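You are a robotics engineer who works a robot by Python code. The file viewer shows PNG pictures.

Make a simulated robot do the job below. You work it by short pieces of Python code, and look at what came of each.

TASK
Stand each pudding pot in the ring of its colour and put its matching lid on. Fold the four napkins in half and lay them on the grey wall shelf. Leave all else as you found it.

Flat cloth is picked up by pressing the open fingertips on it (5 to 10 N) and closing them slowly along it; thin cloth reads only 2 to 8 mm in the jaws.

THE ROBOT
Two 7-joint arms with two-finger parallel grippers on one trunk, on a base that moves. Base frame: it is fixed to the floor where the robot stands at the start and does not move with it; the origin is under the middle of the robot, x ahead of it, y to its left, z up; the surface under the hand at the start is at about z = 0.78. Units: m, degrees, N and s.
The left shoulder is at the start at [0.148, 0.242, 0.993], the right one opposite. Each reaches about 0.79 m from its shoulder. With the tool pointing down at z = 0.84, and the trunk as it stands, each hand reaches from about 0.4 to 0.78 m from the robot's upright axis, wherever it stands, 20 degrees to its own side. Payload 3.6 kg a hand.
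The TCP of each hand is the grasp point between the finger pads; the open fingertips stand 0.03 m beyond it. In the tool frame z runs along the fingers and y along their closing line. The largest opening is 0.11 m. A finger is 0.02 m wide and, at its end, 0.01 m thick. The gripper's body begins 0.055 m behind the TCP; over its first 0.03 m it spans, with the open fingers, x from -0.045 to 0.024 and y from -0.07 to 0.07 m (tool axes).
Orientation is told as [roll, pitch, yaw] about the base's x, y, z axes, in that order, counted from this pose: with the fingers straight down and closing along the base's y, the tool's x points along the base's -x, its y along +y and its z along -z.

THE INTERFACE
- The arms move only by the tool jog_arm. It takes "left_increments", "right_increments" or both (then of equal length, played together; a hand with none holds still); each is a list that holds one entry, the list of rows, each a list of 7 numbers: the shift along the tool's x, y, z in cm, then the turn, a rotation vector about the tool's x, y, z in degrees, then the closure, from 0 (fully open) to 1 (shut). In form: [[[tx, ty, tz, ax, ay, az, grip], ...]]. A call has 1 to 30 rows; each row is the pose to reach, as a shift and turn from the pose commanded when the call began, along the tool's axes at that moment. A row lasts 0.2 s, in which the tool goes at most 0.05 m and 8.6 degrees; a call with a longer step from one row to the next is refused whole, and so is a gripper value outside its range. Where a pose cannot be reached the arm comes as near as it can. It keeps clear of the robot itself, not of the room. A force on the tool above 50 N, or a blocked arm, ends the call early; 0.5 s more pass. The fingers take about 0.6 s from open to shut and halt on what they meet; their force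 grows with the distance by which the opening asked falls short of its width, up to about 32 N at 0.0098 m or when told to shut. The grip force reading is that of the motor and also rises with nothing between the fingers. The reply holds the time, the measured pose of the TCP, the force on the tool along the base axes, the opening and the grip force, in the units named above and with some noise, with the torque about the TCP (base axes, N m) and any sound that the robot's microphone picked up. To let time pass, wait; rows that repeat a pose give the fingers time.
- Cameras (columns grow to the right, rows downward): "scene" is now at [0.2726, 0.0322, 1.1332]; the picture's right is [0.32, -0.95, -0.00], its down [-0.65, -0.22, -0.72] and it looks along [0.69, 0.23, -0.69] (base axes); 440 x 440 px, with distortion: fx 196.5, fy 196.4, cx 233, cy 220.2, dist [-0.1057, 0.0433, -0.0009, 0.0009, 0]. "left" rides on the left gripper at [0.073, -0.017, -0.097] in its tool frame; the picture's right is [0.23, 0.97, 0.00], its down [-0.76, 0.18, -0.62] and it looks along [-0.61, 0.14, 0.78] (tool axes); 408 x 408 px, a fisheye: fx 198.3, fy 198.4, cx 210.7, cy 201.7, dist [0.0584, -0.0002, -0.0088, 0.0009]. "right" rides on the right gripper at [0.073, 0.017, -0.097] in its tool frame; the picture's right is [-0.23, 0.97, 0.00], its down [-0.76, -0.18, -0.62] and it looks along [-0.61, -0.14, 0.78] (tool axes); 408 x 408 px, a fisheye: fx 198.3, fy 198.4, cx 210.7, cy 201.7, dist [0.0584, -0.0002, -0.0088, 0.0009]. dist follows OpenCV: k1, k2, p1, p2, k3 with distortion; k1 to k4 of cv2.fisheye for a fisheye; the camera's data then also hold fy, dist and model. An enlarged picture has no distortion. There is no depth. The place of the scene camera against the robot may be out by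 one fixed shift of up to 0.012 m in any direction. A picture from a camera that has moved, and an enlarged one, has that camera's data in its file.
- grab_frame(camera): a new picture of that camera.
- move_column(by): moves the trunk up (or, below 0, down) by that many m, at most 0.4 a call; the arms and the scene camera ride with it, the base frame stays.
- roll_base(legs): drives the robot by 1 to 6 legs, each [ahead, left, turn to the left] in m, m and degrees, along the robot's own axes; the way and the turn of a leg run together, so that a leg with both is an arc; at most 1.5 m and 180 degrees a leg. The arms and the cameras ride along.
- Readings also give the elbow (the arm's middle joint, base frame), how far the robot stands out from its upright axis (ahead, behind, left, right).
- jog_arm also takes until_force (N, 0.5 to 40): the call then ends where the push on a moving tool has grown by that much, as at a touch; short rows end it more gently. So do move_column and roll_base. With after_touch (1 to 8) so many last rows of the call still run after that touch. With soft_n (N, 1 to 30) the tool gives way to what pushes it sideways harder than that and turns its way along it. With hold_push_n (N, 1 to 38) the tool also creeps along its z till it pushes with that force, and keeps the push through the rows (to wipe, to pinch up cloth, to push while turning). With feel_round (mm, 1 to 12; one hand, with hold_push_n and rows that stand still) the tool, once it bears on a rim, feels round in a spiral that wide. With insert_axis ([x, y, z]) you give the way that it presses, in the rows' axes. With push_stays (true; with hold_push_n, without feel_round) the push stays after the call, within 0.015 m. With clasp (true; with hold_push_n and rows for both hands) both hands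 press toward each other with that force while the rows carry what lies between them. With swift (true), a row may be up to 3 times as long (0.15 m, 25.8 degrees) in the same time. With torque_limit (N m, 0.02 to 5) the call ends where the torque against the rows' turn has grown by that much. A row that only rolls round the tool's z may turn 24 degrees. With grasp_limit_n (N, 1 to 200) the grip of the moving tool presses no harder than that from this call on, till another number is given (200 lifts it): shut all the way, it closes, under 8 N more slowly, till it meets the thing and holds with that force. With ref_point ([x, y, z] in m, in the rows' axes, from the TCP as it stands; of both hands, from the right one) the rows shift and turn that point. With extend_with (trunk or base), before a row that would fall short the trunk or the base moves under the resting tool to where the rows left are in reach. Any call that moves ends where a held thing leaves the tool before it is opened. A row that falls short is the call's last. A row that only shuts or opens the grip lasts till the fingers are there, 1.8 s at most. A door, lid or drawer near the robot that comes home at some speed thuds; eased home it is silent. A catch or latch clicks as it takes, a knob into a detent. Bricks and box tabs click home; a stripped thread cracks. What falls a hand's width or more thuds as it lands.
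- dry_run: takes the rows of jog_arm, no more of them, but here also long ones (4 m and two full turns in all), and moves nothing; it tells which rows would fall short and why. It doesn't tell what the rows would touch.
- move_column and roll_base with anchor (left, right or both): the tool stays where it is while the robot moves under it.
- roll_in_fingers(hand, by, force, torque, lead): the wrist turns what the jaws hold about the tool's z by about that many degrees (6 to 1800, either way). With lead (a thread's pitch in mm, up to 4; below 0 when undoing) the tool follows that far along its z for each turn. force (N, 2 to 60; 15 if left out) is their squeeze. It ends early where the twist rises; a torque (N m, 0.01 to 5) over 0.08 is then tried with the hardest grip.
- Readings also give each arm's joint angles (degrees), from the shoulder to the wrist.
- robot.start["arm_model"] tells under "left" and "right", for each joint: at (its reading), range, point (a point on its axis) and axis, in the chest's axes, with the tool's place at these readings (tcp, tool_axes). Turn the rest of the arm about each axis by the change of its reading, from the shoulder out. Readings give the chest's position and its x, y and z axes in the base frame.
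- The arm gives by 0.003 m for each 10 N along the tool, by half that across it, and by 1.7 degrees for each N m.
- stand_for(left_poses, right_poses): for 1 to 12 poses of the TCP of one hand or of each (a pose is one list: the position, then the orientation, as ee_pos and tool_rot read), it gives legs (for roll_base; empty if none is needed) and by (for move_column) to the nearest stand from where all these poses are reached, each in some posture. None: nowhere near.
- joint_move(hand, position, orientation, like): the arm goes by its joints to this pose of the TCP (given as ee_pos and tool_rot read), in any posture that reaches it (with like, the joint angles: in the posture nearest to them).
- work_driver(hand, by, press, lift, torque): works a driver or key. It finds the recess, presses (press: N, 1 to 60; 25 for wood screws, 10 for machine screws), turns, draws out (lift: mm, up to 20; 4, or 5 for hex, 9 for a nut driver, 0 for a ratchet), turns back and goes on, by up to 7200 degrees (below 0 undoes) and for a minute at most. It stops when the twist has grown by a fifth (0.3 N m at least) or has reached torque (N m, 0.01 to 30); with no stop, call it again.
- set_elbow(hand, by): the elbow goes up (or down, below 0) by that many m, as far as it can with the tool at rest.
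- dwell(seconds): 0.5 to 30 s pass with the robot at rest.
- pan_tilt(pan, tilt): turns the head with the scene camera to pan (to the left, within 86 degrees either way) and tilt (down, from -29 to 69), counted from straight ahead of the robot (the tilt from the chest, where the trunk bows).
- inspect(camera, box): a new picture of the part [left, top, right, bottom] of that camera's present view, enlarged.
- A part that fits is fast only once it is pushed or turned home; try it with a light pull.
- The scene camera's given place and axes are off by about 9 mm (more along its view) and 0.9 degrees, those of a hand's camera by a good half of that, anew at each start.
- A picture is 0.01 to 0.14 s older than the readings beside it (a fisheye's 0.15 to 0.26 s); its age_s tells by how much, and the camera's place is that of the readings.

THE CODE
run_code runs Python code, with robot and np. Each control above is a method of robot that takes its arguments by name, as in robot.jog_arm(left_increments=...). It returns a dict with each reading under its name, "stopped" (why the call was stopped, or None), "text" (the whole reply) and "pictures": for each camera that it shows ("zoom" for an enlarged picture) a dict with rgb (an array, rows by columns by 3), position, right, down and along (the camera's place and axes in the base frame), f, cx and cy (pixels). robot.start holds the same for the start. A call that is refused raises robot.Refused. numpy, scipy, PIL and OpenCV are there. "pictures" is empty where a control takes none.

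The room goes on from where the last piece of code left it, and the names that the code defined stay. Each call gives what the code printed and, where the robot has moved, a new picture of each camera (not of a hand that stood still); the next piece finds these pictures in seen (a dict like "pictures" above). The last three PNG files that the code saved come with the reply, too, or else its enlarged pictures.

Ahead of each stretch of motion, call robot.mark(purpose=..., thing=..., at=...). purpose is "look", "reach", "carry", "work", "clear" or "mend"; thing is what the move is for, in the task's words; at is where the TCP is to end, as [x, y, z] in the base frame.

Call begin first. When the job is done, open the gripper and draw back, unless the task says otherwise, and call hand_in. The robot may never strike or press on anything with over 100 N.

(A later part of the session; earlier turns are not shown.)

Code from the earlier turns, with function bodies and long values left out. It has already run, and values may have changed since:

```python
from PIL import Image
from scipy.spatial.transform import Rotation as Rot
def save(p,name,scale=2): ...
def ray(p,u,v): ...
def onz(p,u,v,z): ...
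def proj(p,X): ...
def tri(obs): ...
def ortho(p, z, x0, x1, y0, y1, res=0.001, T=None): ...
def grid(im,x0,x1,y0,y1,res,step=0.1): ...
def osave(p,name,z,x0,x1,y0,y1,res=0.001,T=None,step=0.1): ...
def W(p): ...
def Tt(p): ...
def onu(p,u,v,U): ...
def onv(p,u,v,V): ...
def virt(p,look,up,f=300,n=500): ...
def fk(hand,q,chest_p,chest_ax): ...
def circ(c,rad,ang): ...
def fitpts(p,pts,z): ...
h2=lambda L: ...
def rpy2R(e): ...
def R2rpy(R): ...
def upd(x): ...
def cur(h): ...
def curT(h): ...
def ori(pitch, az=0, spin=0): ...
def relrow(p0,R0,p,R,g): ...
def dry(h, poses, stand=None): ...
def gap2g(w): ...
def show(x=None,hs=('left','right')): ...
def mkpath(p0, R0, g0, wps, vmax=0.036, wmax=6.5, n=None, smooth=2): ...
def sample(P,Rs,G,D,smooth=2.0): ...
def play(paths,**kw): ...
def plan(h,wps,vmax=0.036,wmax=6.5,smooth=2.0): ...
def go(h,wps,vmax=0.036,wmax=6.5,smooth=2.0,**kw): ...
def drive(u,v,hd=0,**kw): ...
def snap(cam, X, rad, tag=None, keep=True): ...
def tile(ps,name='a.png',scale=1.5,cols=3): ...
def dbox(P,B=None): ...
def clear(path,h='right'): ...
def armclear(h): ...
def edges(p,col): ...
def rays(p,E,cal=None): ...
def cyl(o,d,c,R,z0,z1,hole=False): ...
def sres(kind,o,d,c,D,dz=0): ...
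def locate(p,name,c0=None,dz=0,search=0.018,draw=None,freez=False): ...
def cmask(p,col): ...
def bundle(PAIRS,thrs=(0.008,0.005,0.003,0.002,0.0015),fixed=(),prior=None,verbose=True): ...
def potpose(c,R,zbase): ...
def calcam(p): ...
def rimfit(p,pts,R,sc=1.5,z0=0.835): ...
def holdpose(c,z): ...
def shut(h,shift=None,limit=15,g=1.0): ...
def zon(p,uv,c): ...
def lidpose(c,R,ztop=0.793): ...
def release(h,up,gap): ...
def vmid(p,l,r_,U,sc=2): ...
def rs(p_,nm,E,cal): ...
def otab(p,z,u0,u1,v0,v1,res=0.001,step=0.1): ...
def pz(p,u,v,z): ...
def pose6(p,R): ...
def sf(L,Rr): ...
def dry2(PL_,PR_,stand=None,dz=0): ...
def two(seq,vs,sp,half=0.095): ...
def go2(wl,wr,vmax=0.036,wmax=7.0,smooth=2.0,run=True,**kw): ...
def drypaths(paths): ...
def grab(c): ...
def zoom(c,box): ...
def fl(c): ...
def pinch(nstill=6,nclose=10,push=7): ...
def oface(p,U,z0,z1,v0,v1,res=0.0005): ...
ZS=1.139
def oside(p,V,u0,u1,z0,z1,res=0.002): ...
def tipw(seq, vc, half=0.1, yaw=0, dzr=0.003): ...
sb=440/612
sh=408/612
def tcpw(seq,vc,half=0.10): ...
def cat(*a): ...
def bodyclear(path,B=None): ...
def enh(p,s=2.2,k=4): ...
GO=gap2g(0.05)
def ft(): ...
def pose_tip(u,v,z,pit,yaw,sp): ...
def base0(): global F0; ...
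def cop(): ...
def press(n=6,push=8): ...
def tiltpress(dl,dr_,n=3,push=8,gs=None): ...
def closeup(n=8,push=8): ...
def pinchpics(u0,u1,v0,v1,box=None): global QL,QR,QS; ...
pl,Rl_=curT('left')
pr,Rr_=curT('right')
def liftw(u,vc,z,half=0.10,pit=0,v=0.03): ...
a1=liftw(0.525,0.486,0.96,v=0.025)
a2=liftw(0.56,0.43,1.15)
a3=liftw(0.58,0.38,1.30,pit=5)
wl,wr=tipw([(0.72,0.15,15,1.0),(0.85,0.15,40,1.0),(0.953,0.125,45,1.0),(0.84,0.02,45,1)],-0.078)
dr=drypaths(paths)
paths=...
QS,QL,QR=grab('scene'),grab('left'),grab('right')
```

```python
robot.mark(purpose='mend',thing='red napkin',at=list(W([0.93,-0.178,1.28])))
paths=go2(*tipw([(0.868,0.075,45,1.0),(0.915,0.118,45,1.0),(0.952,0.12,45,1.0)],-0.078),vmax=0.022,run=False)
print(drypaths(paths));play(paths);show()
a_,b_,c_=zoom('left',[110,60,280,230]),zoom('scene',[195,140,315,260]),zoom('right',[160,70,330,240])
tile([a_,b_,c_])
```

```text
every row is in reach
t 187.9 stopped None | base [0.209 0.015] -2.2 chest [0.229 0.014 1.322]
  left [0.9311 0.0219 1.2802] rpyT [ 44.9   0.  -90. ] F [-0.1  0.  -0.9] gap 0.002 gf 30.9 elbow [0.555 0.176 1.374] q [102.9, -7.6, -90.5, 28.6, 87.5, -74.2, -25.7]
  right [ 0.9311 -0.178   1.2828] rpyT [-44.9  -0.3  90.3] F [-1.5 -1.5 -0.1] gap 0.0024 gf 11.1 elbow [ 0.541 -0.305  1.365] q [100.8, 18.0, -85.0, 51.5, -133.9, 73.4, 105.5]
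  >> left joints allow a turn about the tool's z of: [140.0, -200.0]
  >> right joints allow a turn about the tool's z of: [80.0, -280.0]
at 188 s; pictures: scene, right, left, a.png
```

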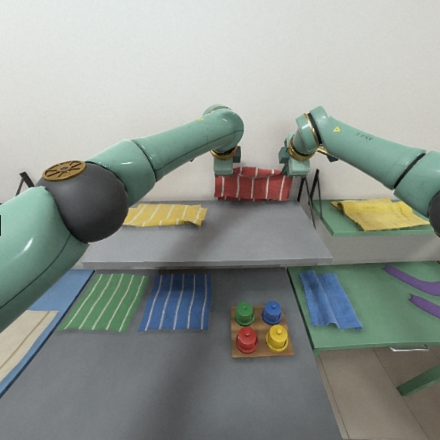

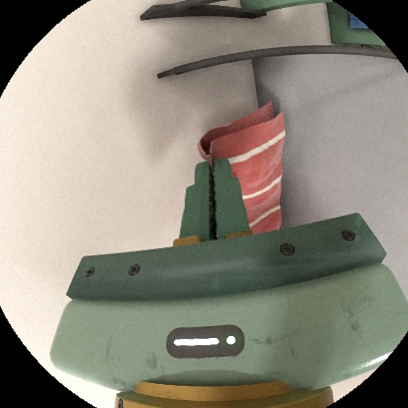

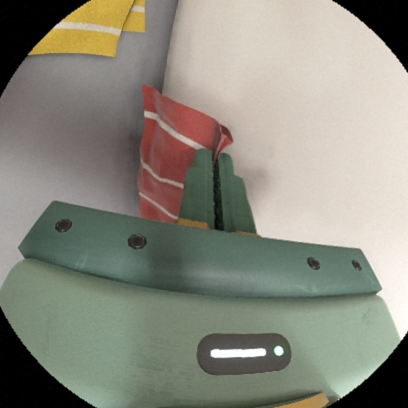

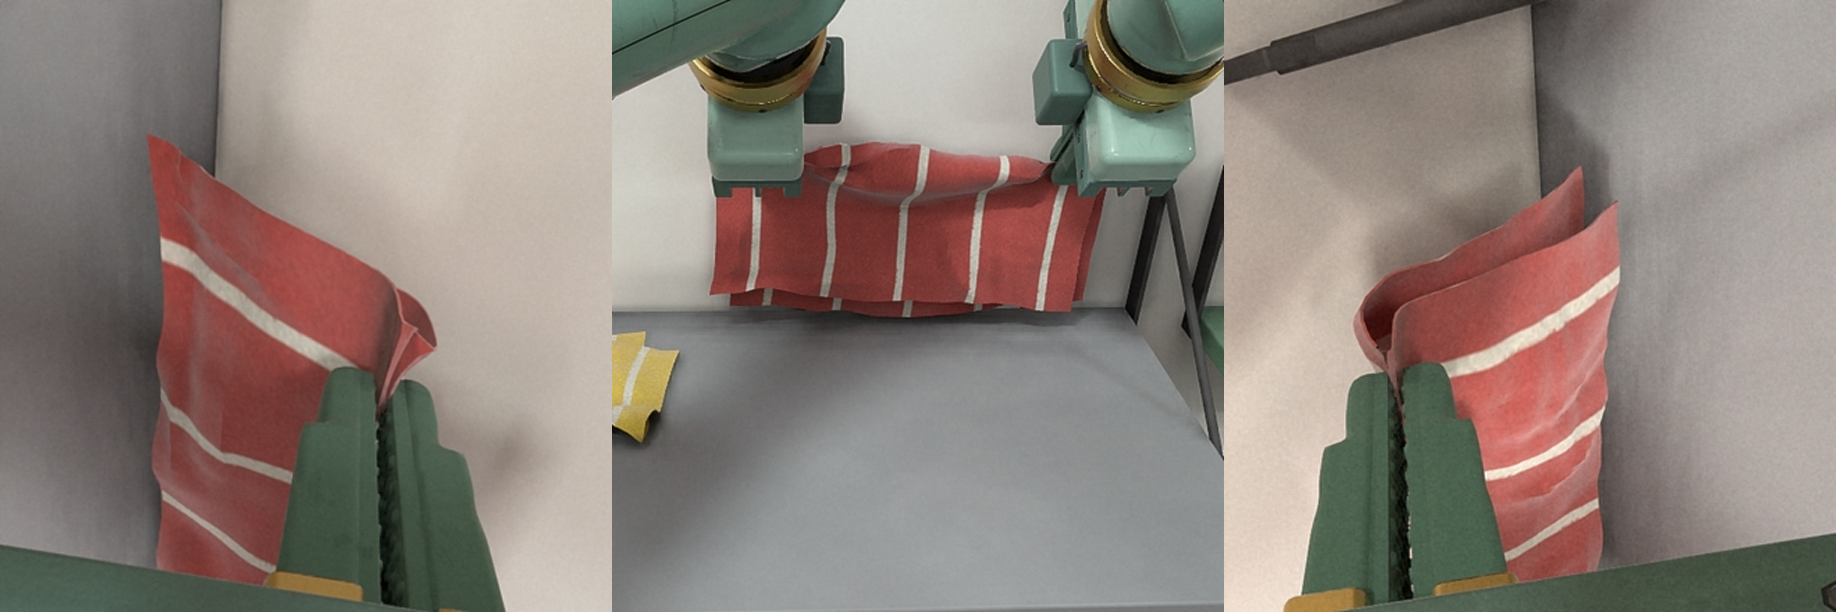

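```python
cl=Tt(tri([(calcam(a_),149*sh,134*sh),(calcam(b_),99*sb,294*sb)])[0]);cr=Tt(tri([(calcam(c_),394*sh,200*sh),(calcam(b_),458*sb,312*sb)])[0])
print('front flap corners',cl-[0,0,ZS],cr-[0,0,ZS])
Lh=0.12-max(cl[2],cr[2]-0.003)+ZS;print('hang',Lh)
Lh=float(np.clip(Lh,0.085,0.105))
def arc(ue,L,angs,pit=45): return [(ue-L*np.sin(np.radians(a)),max(L*np.cos(np.radians(a)),0.02),pit,1.0) for a in angs]
robot.mark(purpose='carry',thing='red napkin',at=list(W([0.82,-0.178,1.18])))
seq=[(0.95,Lh+0.004,45,1.0)]+arc(0.95,Lh-0.003,[15,30,45]);print(np.round(seq,3))
paths=go2(*tipw(seq,-0.078),vmax=0.014,run=False);play(paths);show()
tile([zoom('left',[130,70,300,240]),zoom('scene',[195,150,315,270]),zoom('right',[130,70,300,240])])
```

```text
front flap corners [0.94273984 0.05643135 0.03581296] [ 0.95039141 -0.1943272   0.0182324 ]
hang 0.08418704407959177
[[ 0.95   0.089 45.     1.   ]
 [ 0.929  0.079 45.     1.   ]
 [ 0.909  0.071 45.     1.   ]
 [ 0.892  0.058 45.     1.   ]]
t 190.9 stopped None | base [0.209 0.015] -2.2 chest [0.229 0.014 1.324]
  left [0.8713 0.0224 1.2181] rpyT [ 45.    0.1 -89.9] F [-0.5  0.1 -0.5] gap 0.002 gf 31.2 elbow [0.566 0.256 1.364] q [101.2, 7.3, -98.2, 66.1, 81.0, -78.9, 2.2]
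  right [ 0.8709 -0.178   1.221 ] rpyT [-45.    0.3  89.6] F [-1.1 -1.4 -0.1] gap 0.0024 gf 11.3 elbow [ 0.52  -0.369  1.343] q [97.1, 30.2, -90.5, 79.5, -143.9, 75.0, 124.8]
  >> left joints allow a turn about the tool's z of: [170.0, -170.0]
  >> right joints allow a turn about the tool's z of: [60.0, -320.0]
at 191 s; pictures: scene, right, left, a.png
```

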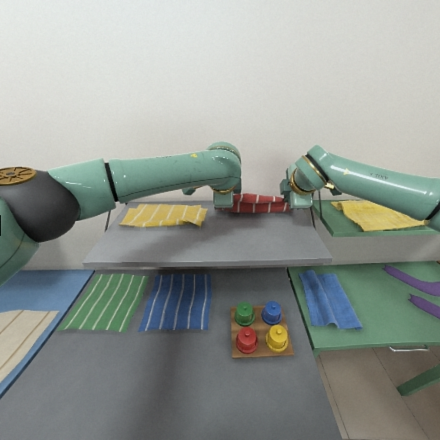

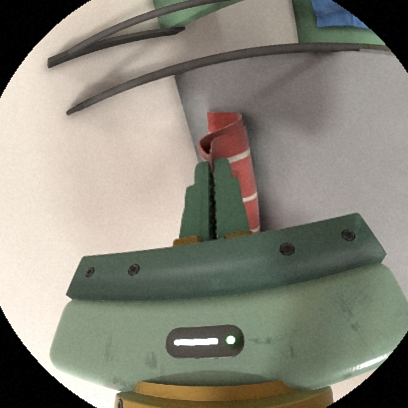

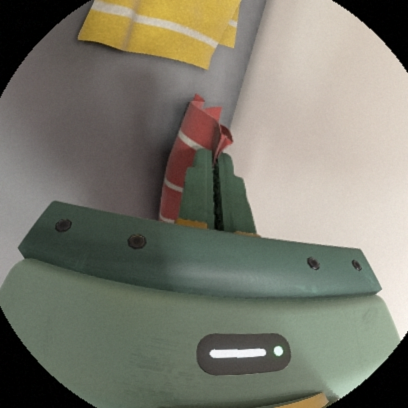

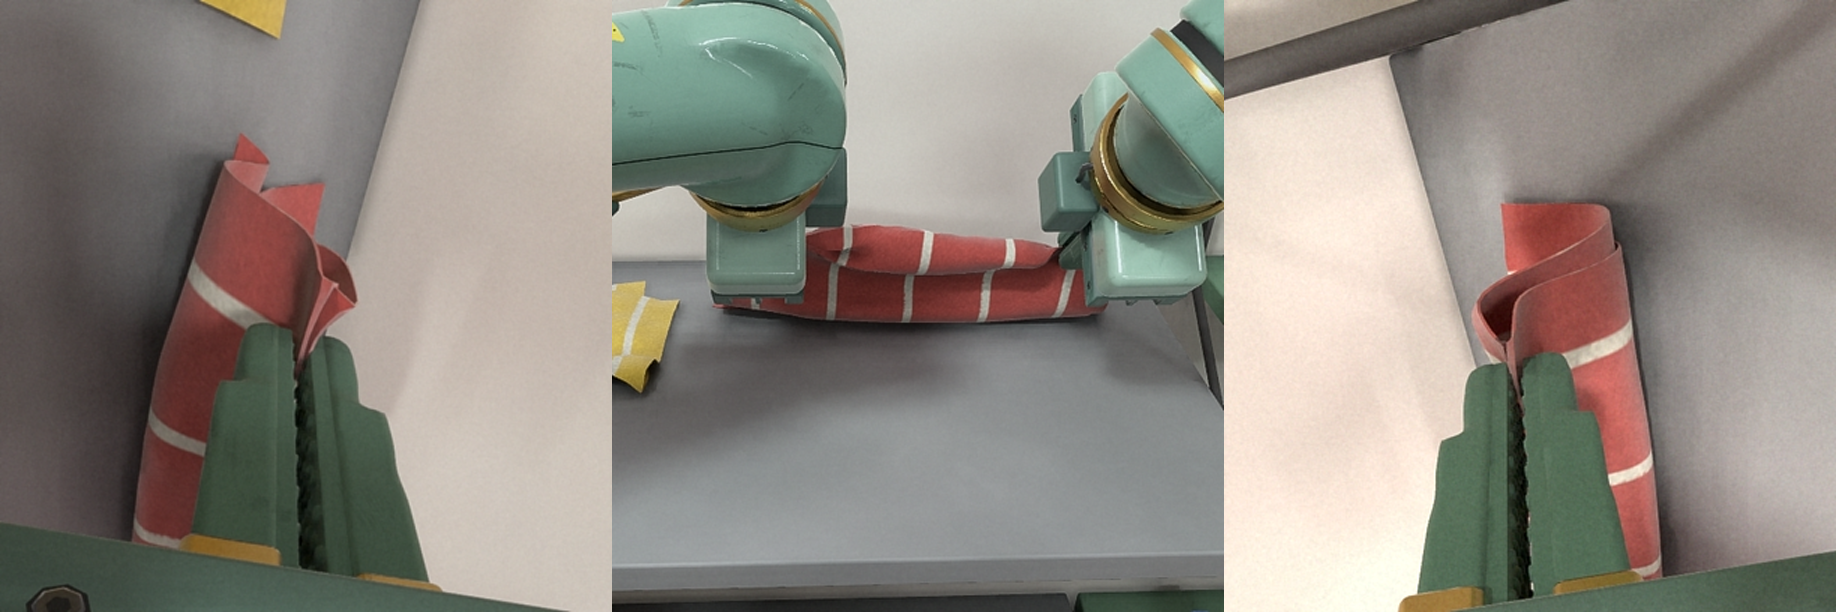

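```python
a_=zoom('left',[130,70,300,240]);print('corner',pz(a_,240*sh,133*sh,ZS+0.002),'tuck',pz(a_,268*sh,165*sh,ZS+0.005),'top corner',pz(a_,325*sh,183*sh,ZS+0.002))
robot.mark(purpose='mend',thing='red napkin',at=list(W([0.86,-0.178,1.24])))
paths=go2(*tipw([(0.884,0.086,45,1.0)],-0.078),vmax=0.012,run=False);play(paths);show()
tile([zoom('left',[130,70,300,240]),zoom('scene',[195,150,315,270]),zoom('right',[130,70,300,240])])
```

```text
corner [0.917  0.0582 1.141 ] tuck [0.9265 0.0516 1.144 ] top corner [0.9567 0.0463 1.141 ]
t 192.2 stopped None | base [0.209 0.015] -2.2 chest [0.229 0.014 1.324]
  left [0.8629 0.0218 1.2467] rpyT [ 45.    0.  -89.9] F [-0.4  0.1 -0.7] gap 0.002 gf 31.2 elbow [0.564 0.26  1.379] q [103.9, 8.0, -96.7, 68.1, 84.1, -82.5, 2.9]
  right [ 0.8627 -0.1782  1.249 ] rpyT [-45.   -0.2  90.2] F [-1.3 -1.5 -0.2] gap 0.0024 gf 11.4 elbow [ 0.515 -0.374  1.357] q [99.8, 31.4, -89.5, 81.4, -142.0, 77.6, 122.7]
  >> left joints allow a turn about the tool's z of: [170.0, -170.0]
  >> right joints allow a turn about the tool's z of: [60.0, -310.0]
at 192 s; pictures: scene, right, left, a.png
```

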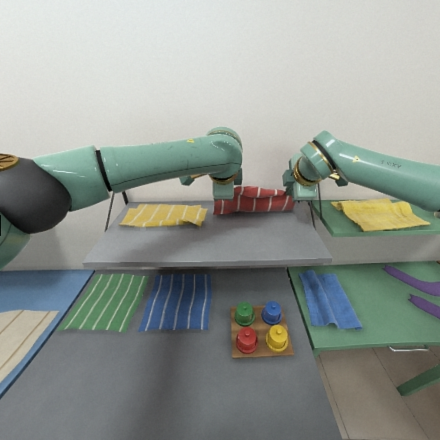

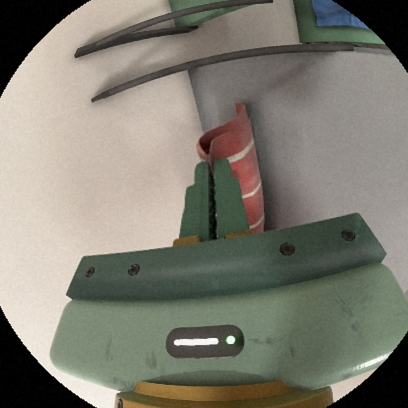

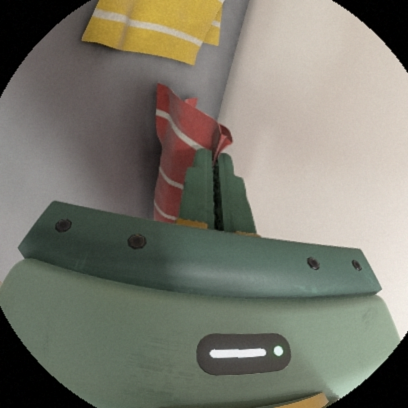

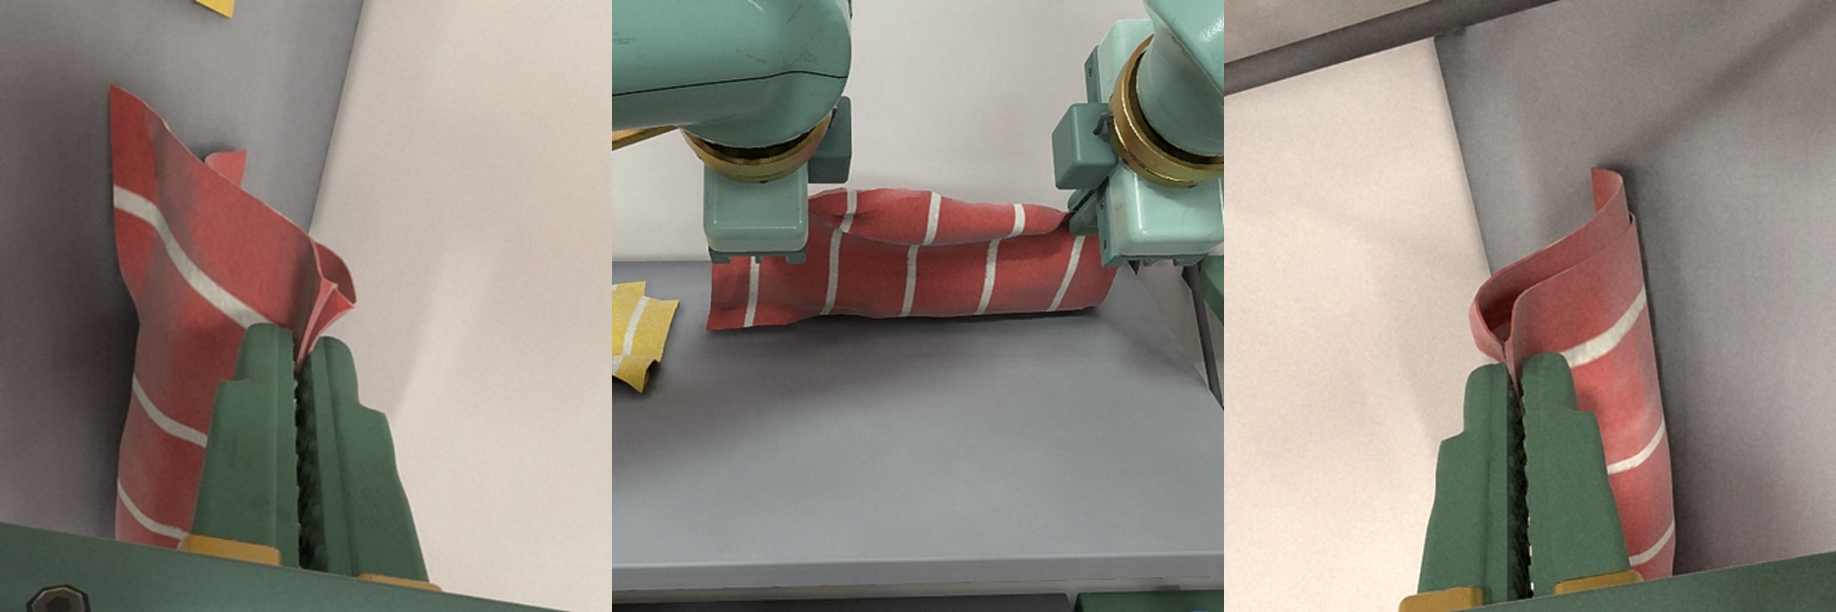

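```python
def tipw2(seq,vc,half=0.10,dzr=0.003):
    # seq: (tip u, left height, right height, pitch[, vmax])
    L=[];Rr=[]
    for s in seq:
        u,hl,hr,pit=s[:4];roll=np.degrees(np.arctan2(hl-hr,2*half));hv=np.sqrt(half**2-((hl-hr)/2)**2)
        for out,sp,sg,hh in((L,-90,1,hl),(Rr,90,-1,hr+dzr)):
            R=Rot.from_euler('x',roll,degrees=True).as_matrix()@ori(pit,0,sp);tip=np.array([u,vc+sg*hv,ZS+hh])
            out.append((tip-0.03*R[:,2],R,1.0)+tuple(s[4:]))
    return L,Rr
paths=go2(*tipw2([(0.915,0.108,0.116,45),(0.953,0.104,0.116,45)],-0.08),vmax=0.018,run=False)
dr=drypaths(paths);print(dr);play(paths);show()
a_,b_,c_=zoom('left',[110,60,280,230]),zoom('scene',[195,140,315,260]),zoom('right',[160,70,330,240])
tile([a_,b_,c_])
```

```text
every row is in reach
t 194.2 stopped None | base [0.209 0.015] -2.2 chest [0.229 0.014 1.324]
  left [0.9311 0.021  1.2636] rpyT [ 45.1  -3.2 -90.1] F [-0.4  0.3 -0.8] gap 0.002 gf 31.3 elbow [0.56  0.193 1.365] q [100.9, -4.3, -90.2, 34.3, 85.4, -71.7, -21.9]
  right [ 0.9313 -0.1787  1.2796] rpyT [-45.4   3.4  90. ] F [-1.6 -1.5  0. ] gap 0.0024 gf 11.2 elbow [ 0.541 -0.302  1.369] q [101.4, 17.3, -87.8, 52.0, -135.7, 73.7, 106.4]
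  >> left joints allow a turn about the tool's z of: [150.0, -190.0]
  >> right joints allow a turn about the tool's z of: [80.0, -280.0]
at 195 s; pictures: scene, right, left, a.png
```

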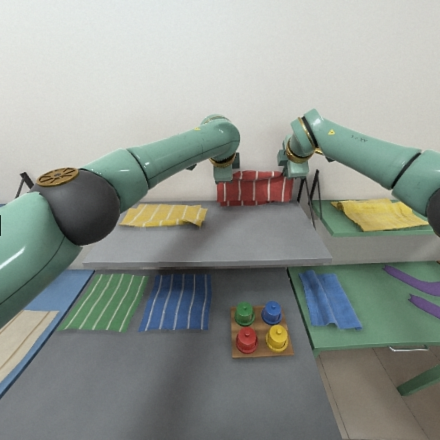

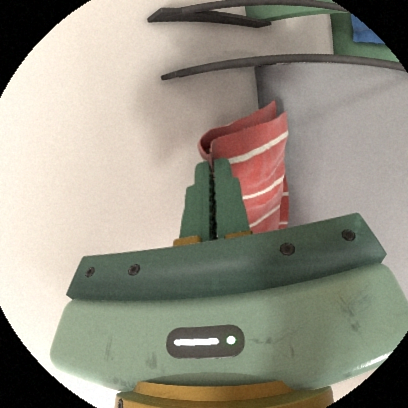

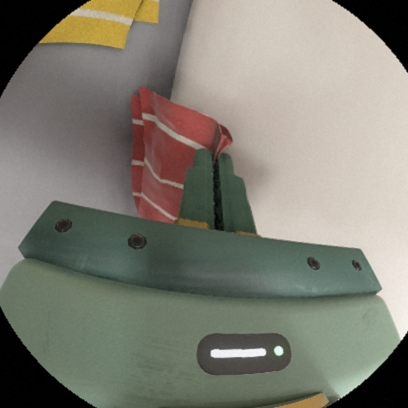

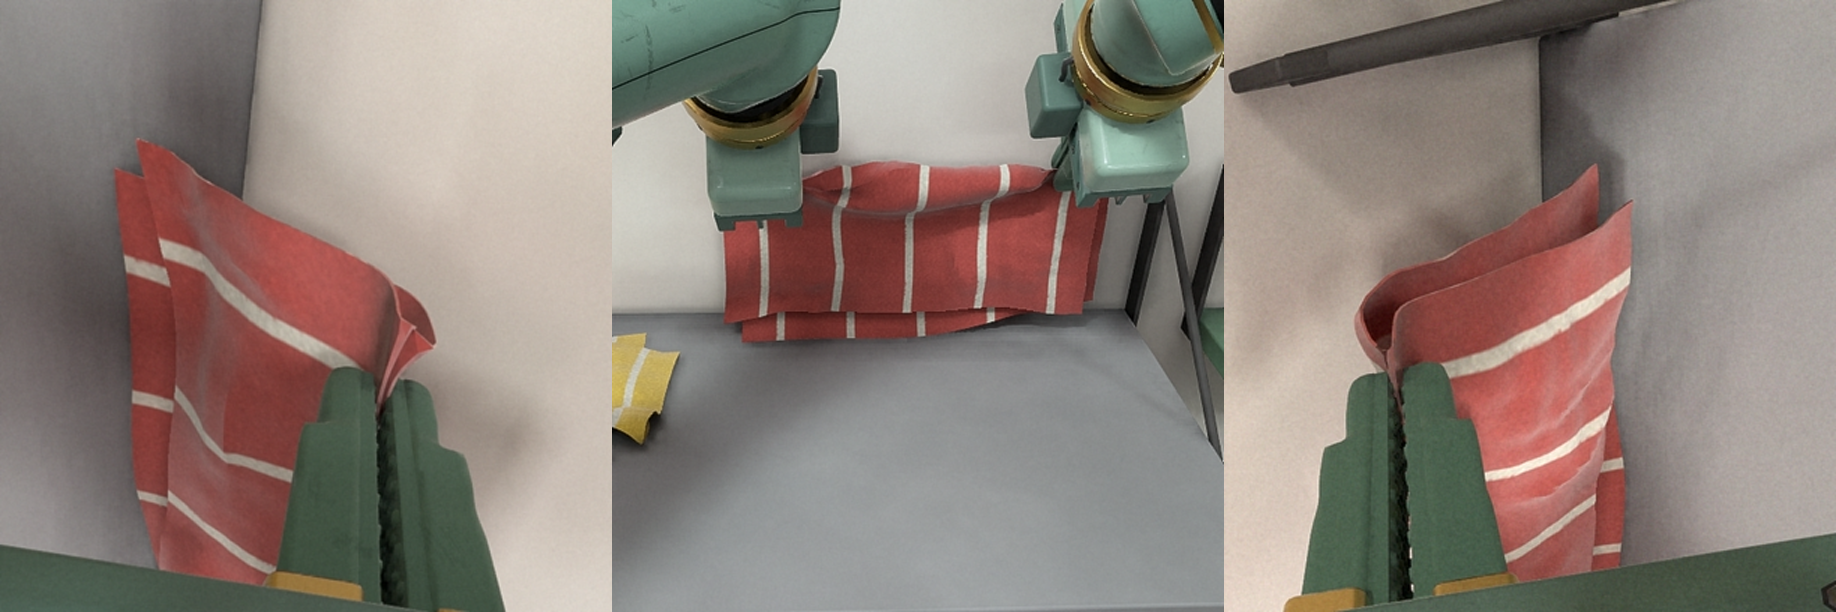

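```python
paths=go2(*tipw2([(0.956,0.128,0.136,45)],-0.08),vmax=0.015,run=False);print(drypaths(paths));play(paths)
t0=[zoom('left',[130,70,300,240]),zoom('scene',[195,150,315,270]),zoom('right',[130,70,300,240])]
robot.mark(purpose='carry',thing='red napkin',at=list(W([0.82,-0.178,1.18])))
paths=go2(*tipw2([(0.952,0.106,0.116,45),(0.941,0.081,0.094,45),(0.915,0.078,0.09,45),(0.888,0.072,0.082,45)],-0.08),vmax=0.013,smooth=1.5,run=False);play(paths);show()
tile(t0+[zoom('left',[130,70,300,240]),zoom('scene',[195,150,315,270]),zoom('right',[130,70,300,240])])
```

```text
every row is in reach
t 200.0 stopped None | base [0.209 0.015] -2.2 chest [0.229 0.014 1.324]
  left [0.8662 0.0211 1.2324] rpyT [ 45.2  -2.9 -90. ] F [-0.3 -0.  -0.7] gap 0.002 gf 31.3 elbow [0.566 0.265 1.369] q [102.1, 8.9, -96.7, 68.6, 81.6, -78.7, 3.7]
  right [ 0.8671 -0.1788  1.2463] rpyT [-44.8   2.7  89.8] F [-1.4 -1.6  0.4] gap 0.0024 gf 11.1 elbow [ 0.519 -0.367  1.358] q [100.0, 29.8, -90.4, 79.7, -143.7, 79.2, 121.2]
  >> left joints allow a turn about the tool's z of: [170.0, -170.0]
  >> right joints allow a turn about the tool's z of: [60.0, -310.0]
at 200 s; pictures: scene, right, left, a.png
```

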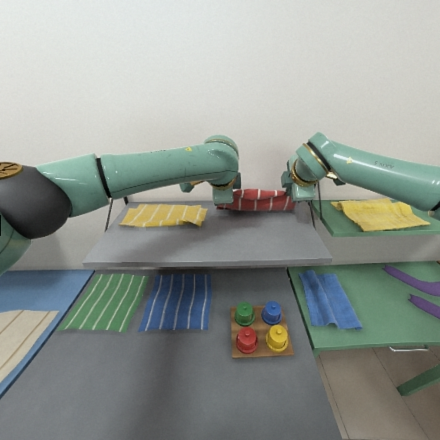

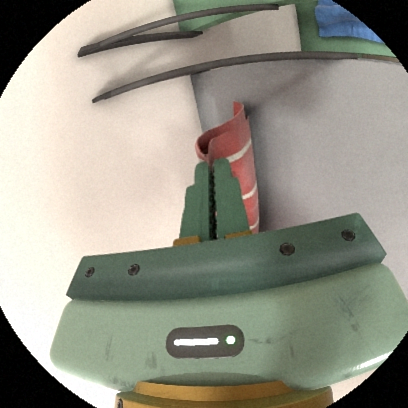

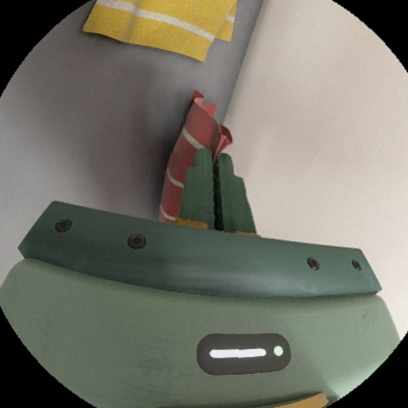

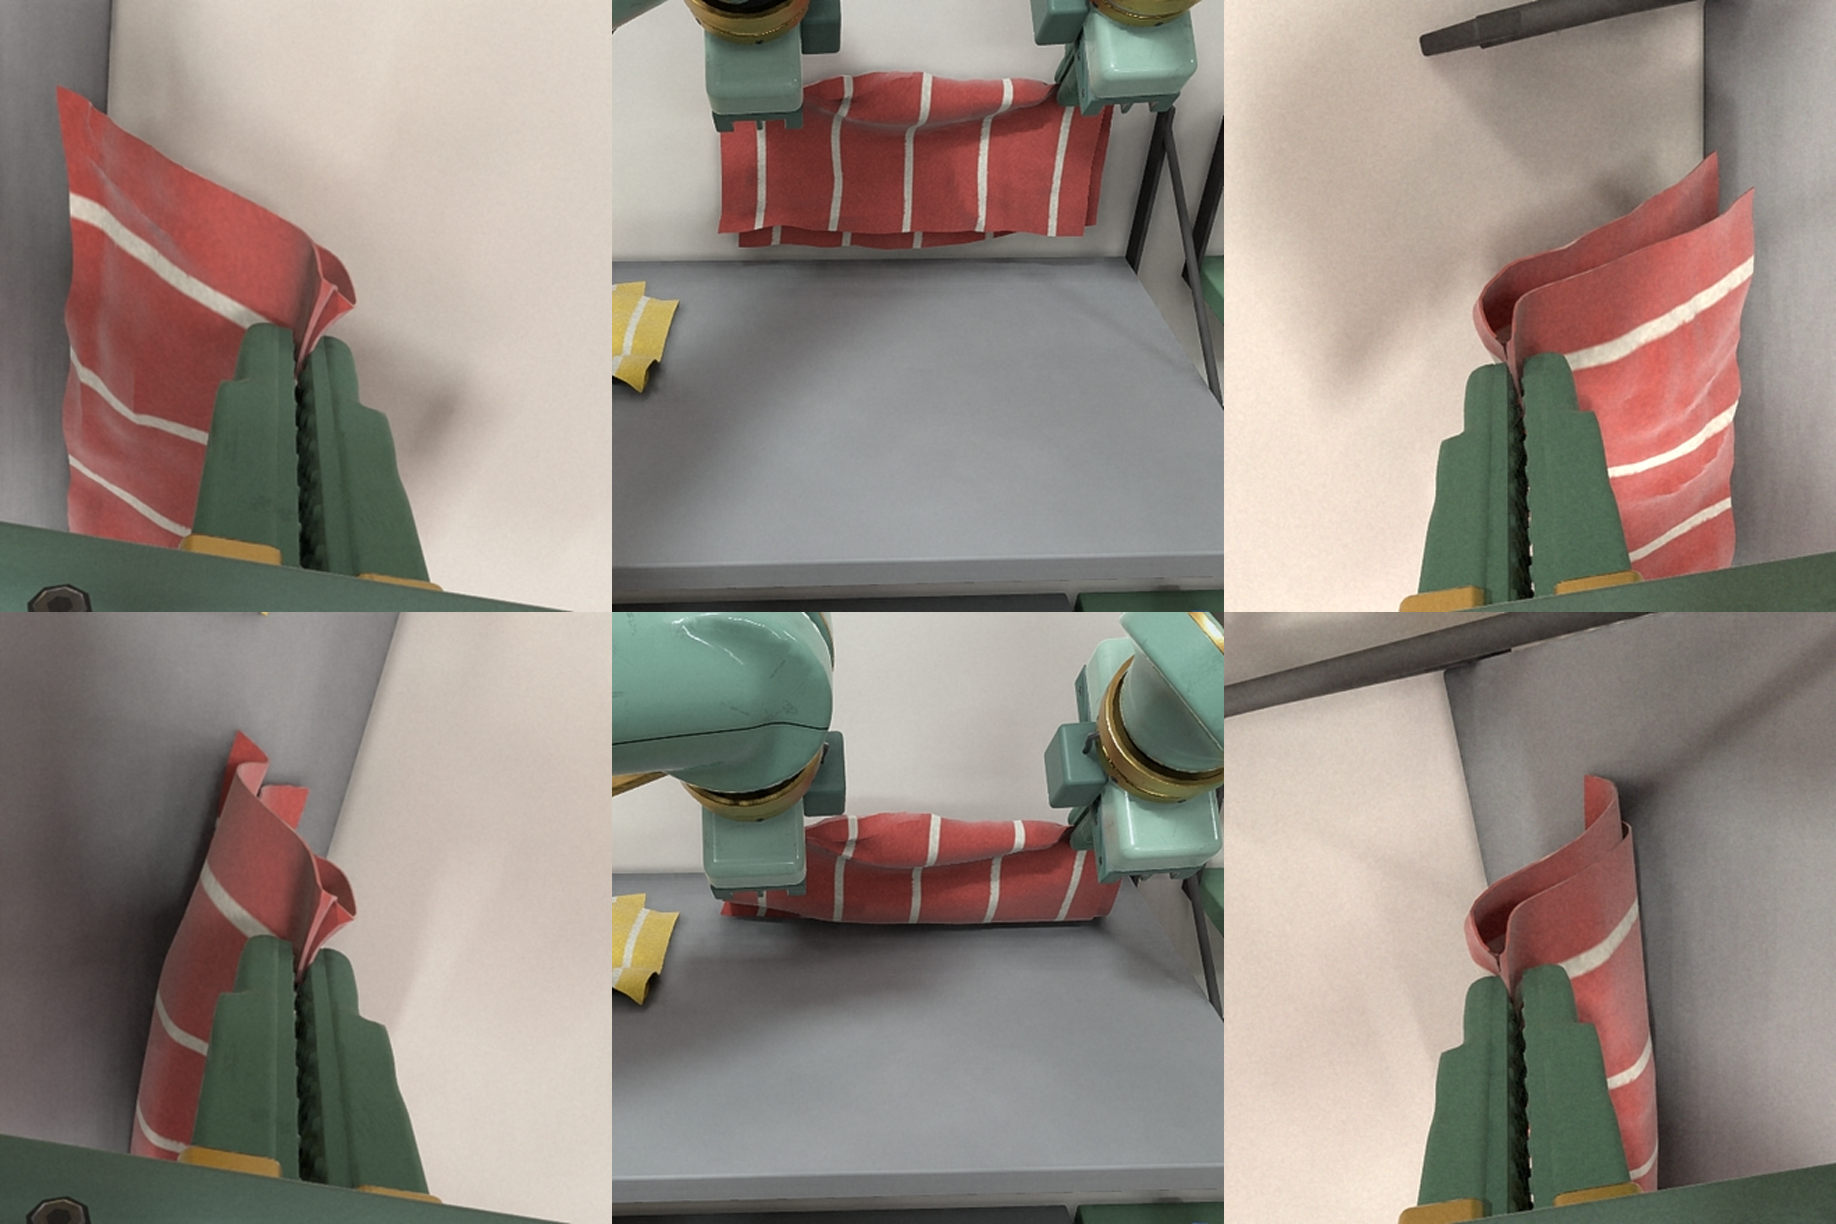

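```python
robot.mark(purpose='mend',thing='red napkin',at=list(W([0.64,-0.178,1.22])))
wl,wr=tipw([(0.86,0.135,42,1.0),(0.68,0.135,25,1.0),(0.635,0.11,20,1.0),(0.635,0.055,20,1.0)],-0.078)
paths=go2(wl,wr,vmax=0.03,run=False);dr=drypaths(paths);print(dr)
w2=tipw([(0.72,0.04,22,1.0),(0.80,0.03,28,1.0),(0.932,0.026,36,1.0)],-0.078)
print(dry2([w[:2] for w in wl+w2[0]],[w[:2] for w in wr+w2[1]]))
if 'every row' in dr:
    play(paths)
    robot.mark(purpose='carry',thing='red napkin',at=list(W([0.915,-0.178,1.19])))
    paths=go2(*w2,vmax=0.022,run=False);dr=drypaths(paths);print(dr,bodyclear(paths['left']))
    if 'every row' in dr:
        play(paths);show()
        tile([zoom('left',[100,70,300,270]),zoom('scene',[195,160,325,290]),zoom('right',[130,70,330,270])])
```

```text
every row is in reach
every row is in reach
every row is in reach 0.008
t 207.2 stopped None | base [0.209 0.015] -2.2 chest [0.229 0.014 1.323]
  left [0.9148 0.021  1.1895] rpyT [ 35.9   0.1 -90.1] F [-0.4 -0.1 -0.4] gap 0.002 gf 31.2 elbow [0.559 0.178 1.336] q [95.9, -7.2, -92.2, 29.5, 90.6, -75.2, -25.2]
  right [ 0.9151 -0.1773  1.1914] rpyT [-35.8   0.3  89.9] F [-1.4 -0.9 -0.1] gap 0.0024 gf 10.8 elbow [ 0.544 -0.306  1.332] q [94.6, 17.8, -87.9, 51.8, -132.1, 74.5, 105.9]
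  >> left joints allow a turn about the tool's z of: [140.0, -190.0]
  >> right joints allow a turn about the tool's z of: [70.0, -280.0]
at 207 s; pictures: scene, right, left, a.png
```

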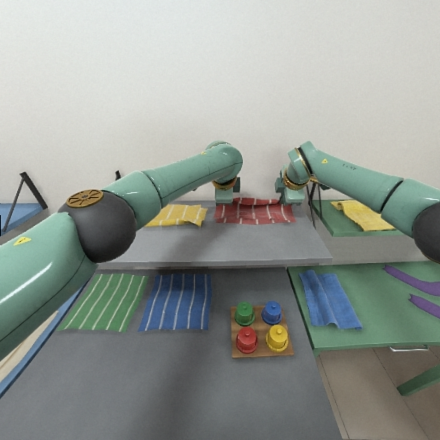

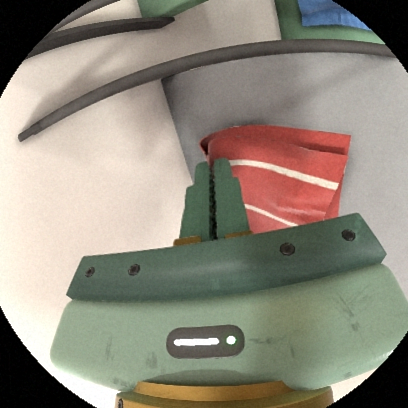

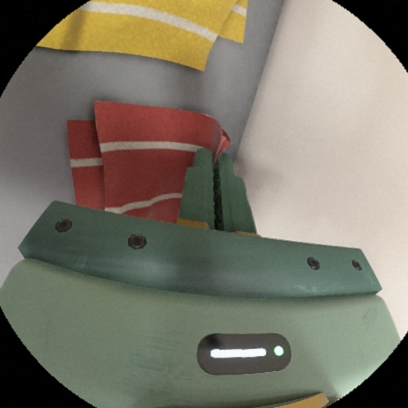

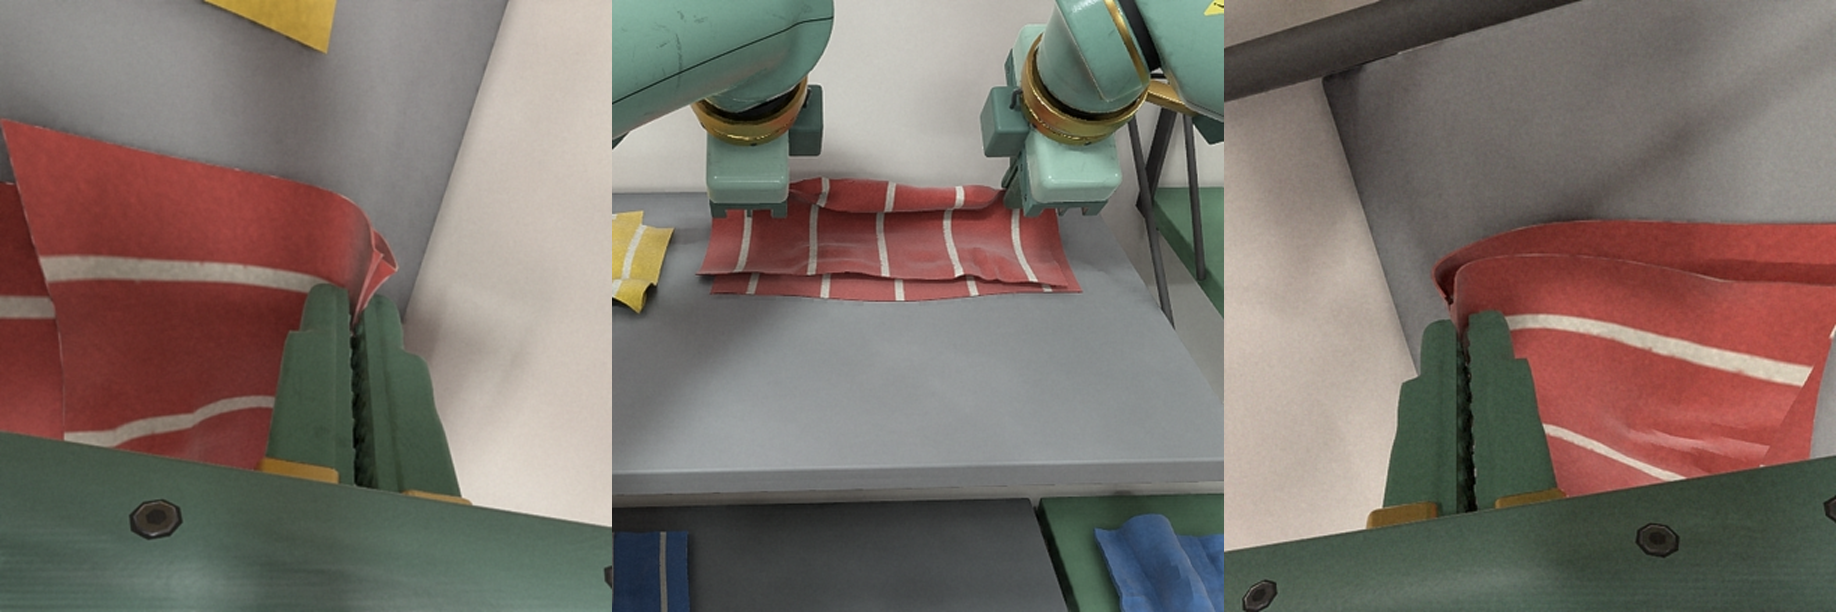

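```python
robot.mark(purpose='clear',thing='red napkin',at=list(W([0.88,-0.178,1.26])))
GH=gap2g(0.026)
paths=go2(*tipw([(0.936,0.02,37,1.0),(0.941,0.021,38,GH,0.002)],-0.078),vmax=0.006,smooth=1.0,run=False);print(drypaths(paths),len(paths['left']));play(paths);show()
t0=[zoom('left',[100,70,300,270]),zoom('scene',[195,160,325,290]),zoom('right',[130,70,330,270])]
tile(t0)
```

```text
every row is in reach 5
t 208.7 stopped None | base [0.209 0.015] -2.2 chest [0.229 0.014 1.323]
  left [0.9228 0.0229 1.1826] rpyT [ 38.2   0.2 -90.1] F [-0.4 -0.2 -0.7] gap 0.0258 gf 0.1 elbow [0.559 0.176 1.331] q [94.9, -7.5, -93.1, 28.5, 87.8, -71.4, -25.8]
  right [ 0.9225 -0.1781  1.1873] rpyT [-38.2   0.   90.2] F [-1.2 -1.4 -0.3] gap 0.0262 gf 0.1 elbow [ 0.544 -0.305  1.325] q [93.4, 17.9, -87.1, 51.5, -133.1, 71.1, 107.2]
  >> left joints allow a turn about the tool's z of: [140.0, -190.0]
  >> right joints allow a turn about the tool's z of: [80.0, -280.0]
at 209 s; pictures: scene, right, left, a.png
```

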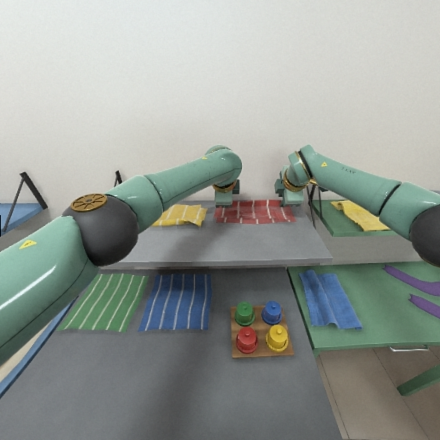

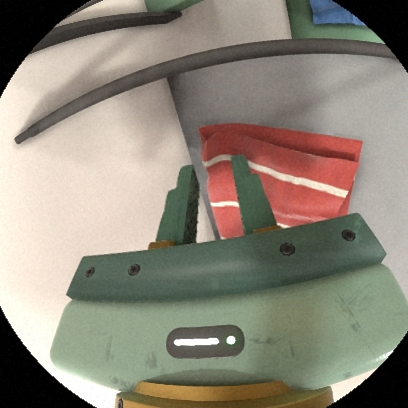

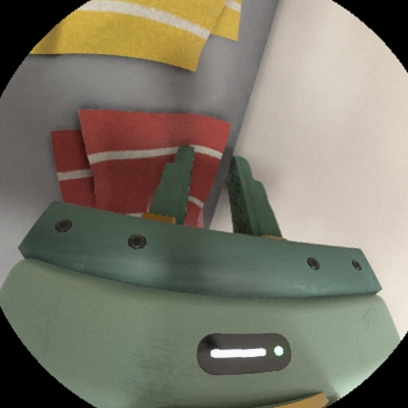

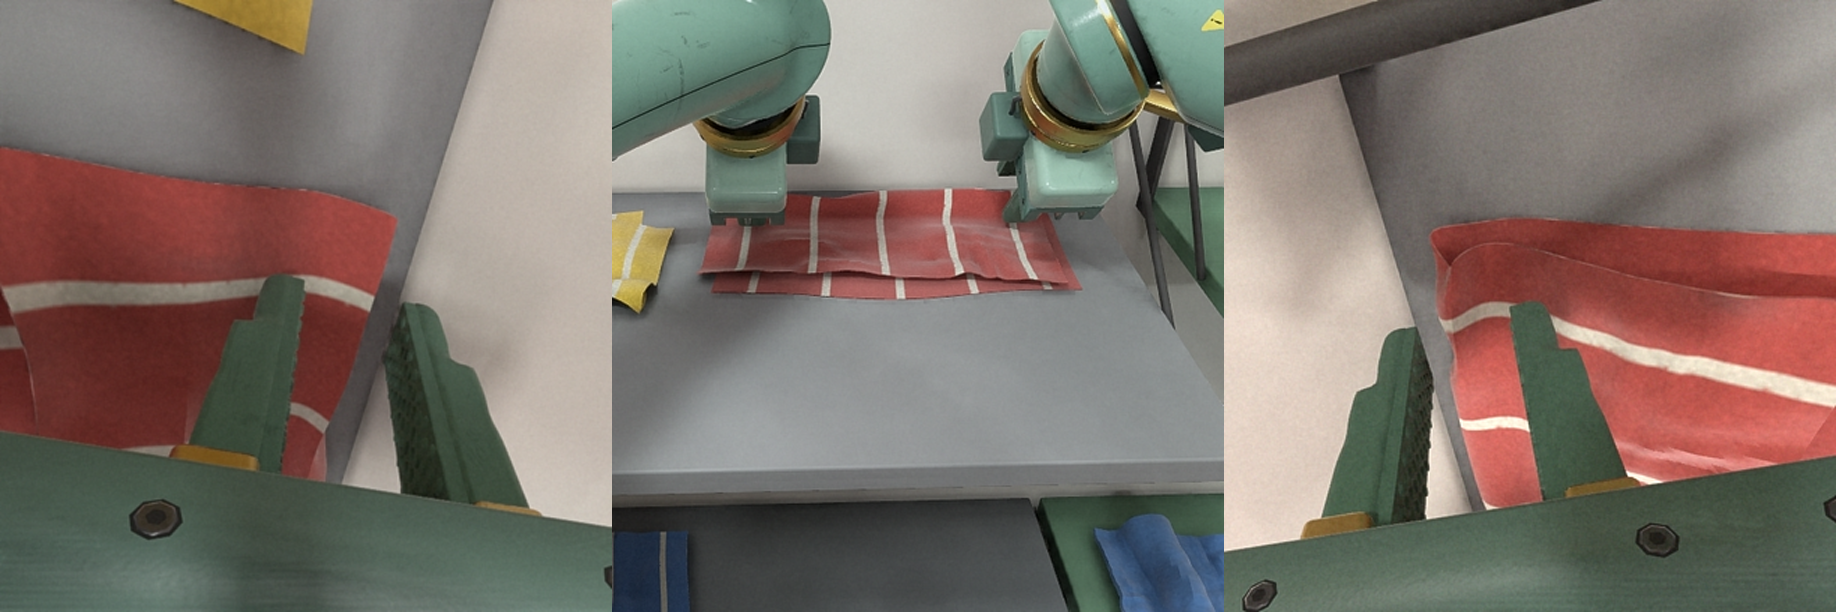

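```python
wl,wr=cat(tipw([(0.925,0.055,37,GH,0.018),(0.72,0.07,22,GO)],-0.078),tcpw([(0.59,1.20,5,GO)],0.0))
paths=go2(wl,wr,run=False);dr=drypaths(paths);print(dr,bodyclear(paths['left'][2:]))
if 'every row' in dr:
    play(paths);show()
    QS,QL,QR=grab('scene'),grab('left'),grab('right')
    Y1=zoom('scene',[200,160,320,280]);Image.fromarray(otab(Y1,ZS+0.004,0.66,1.02,-0.28,0.12,0.0005,0.05)).save('b.png')
    Image.fromarray(np.hstack([otab(p_,ZS+0.004,0.66,1.02,-0.28,0.38,0.0008,0.05) for p_ in(QL,QR)])).save('a.png')
```

```text
every row is in reach 0.031
t 212.6 stopped None | base [0.209 0.015] -2.2 chest [0.228 0.014 1.324]
  left [0.5903 0.099  1.1996] rpyT [  4.9   0.  -89.9] F [-0.1 -0.6 -0.2] gap 0.049 gf 0.0 elbow [0.526 0.384 1.416] q [113.3, 31.1, -99.5, 117.8, 131.6, -99.6, 27.4]
  right [ 0.5893 -0.0997  1.2033] rpyT [-5.1  0.  89.9] F [-0.1 -0.1 -0.1] gap 0.049 gf 0.0 elbow [ 0.507 -0.382  1.379] q [104.7, 32.9, -89.5, 117.4, -119.2, 110.8, 136.9]
  >> left joints allow a turn about the tool's z of: [240.0, -190.0]
  >> right joints allow a turn about the tool's z of: [60.0, -310.0]
at 213 s; pictures: scene, right, left, b.png, a.png
```

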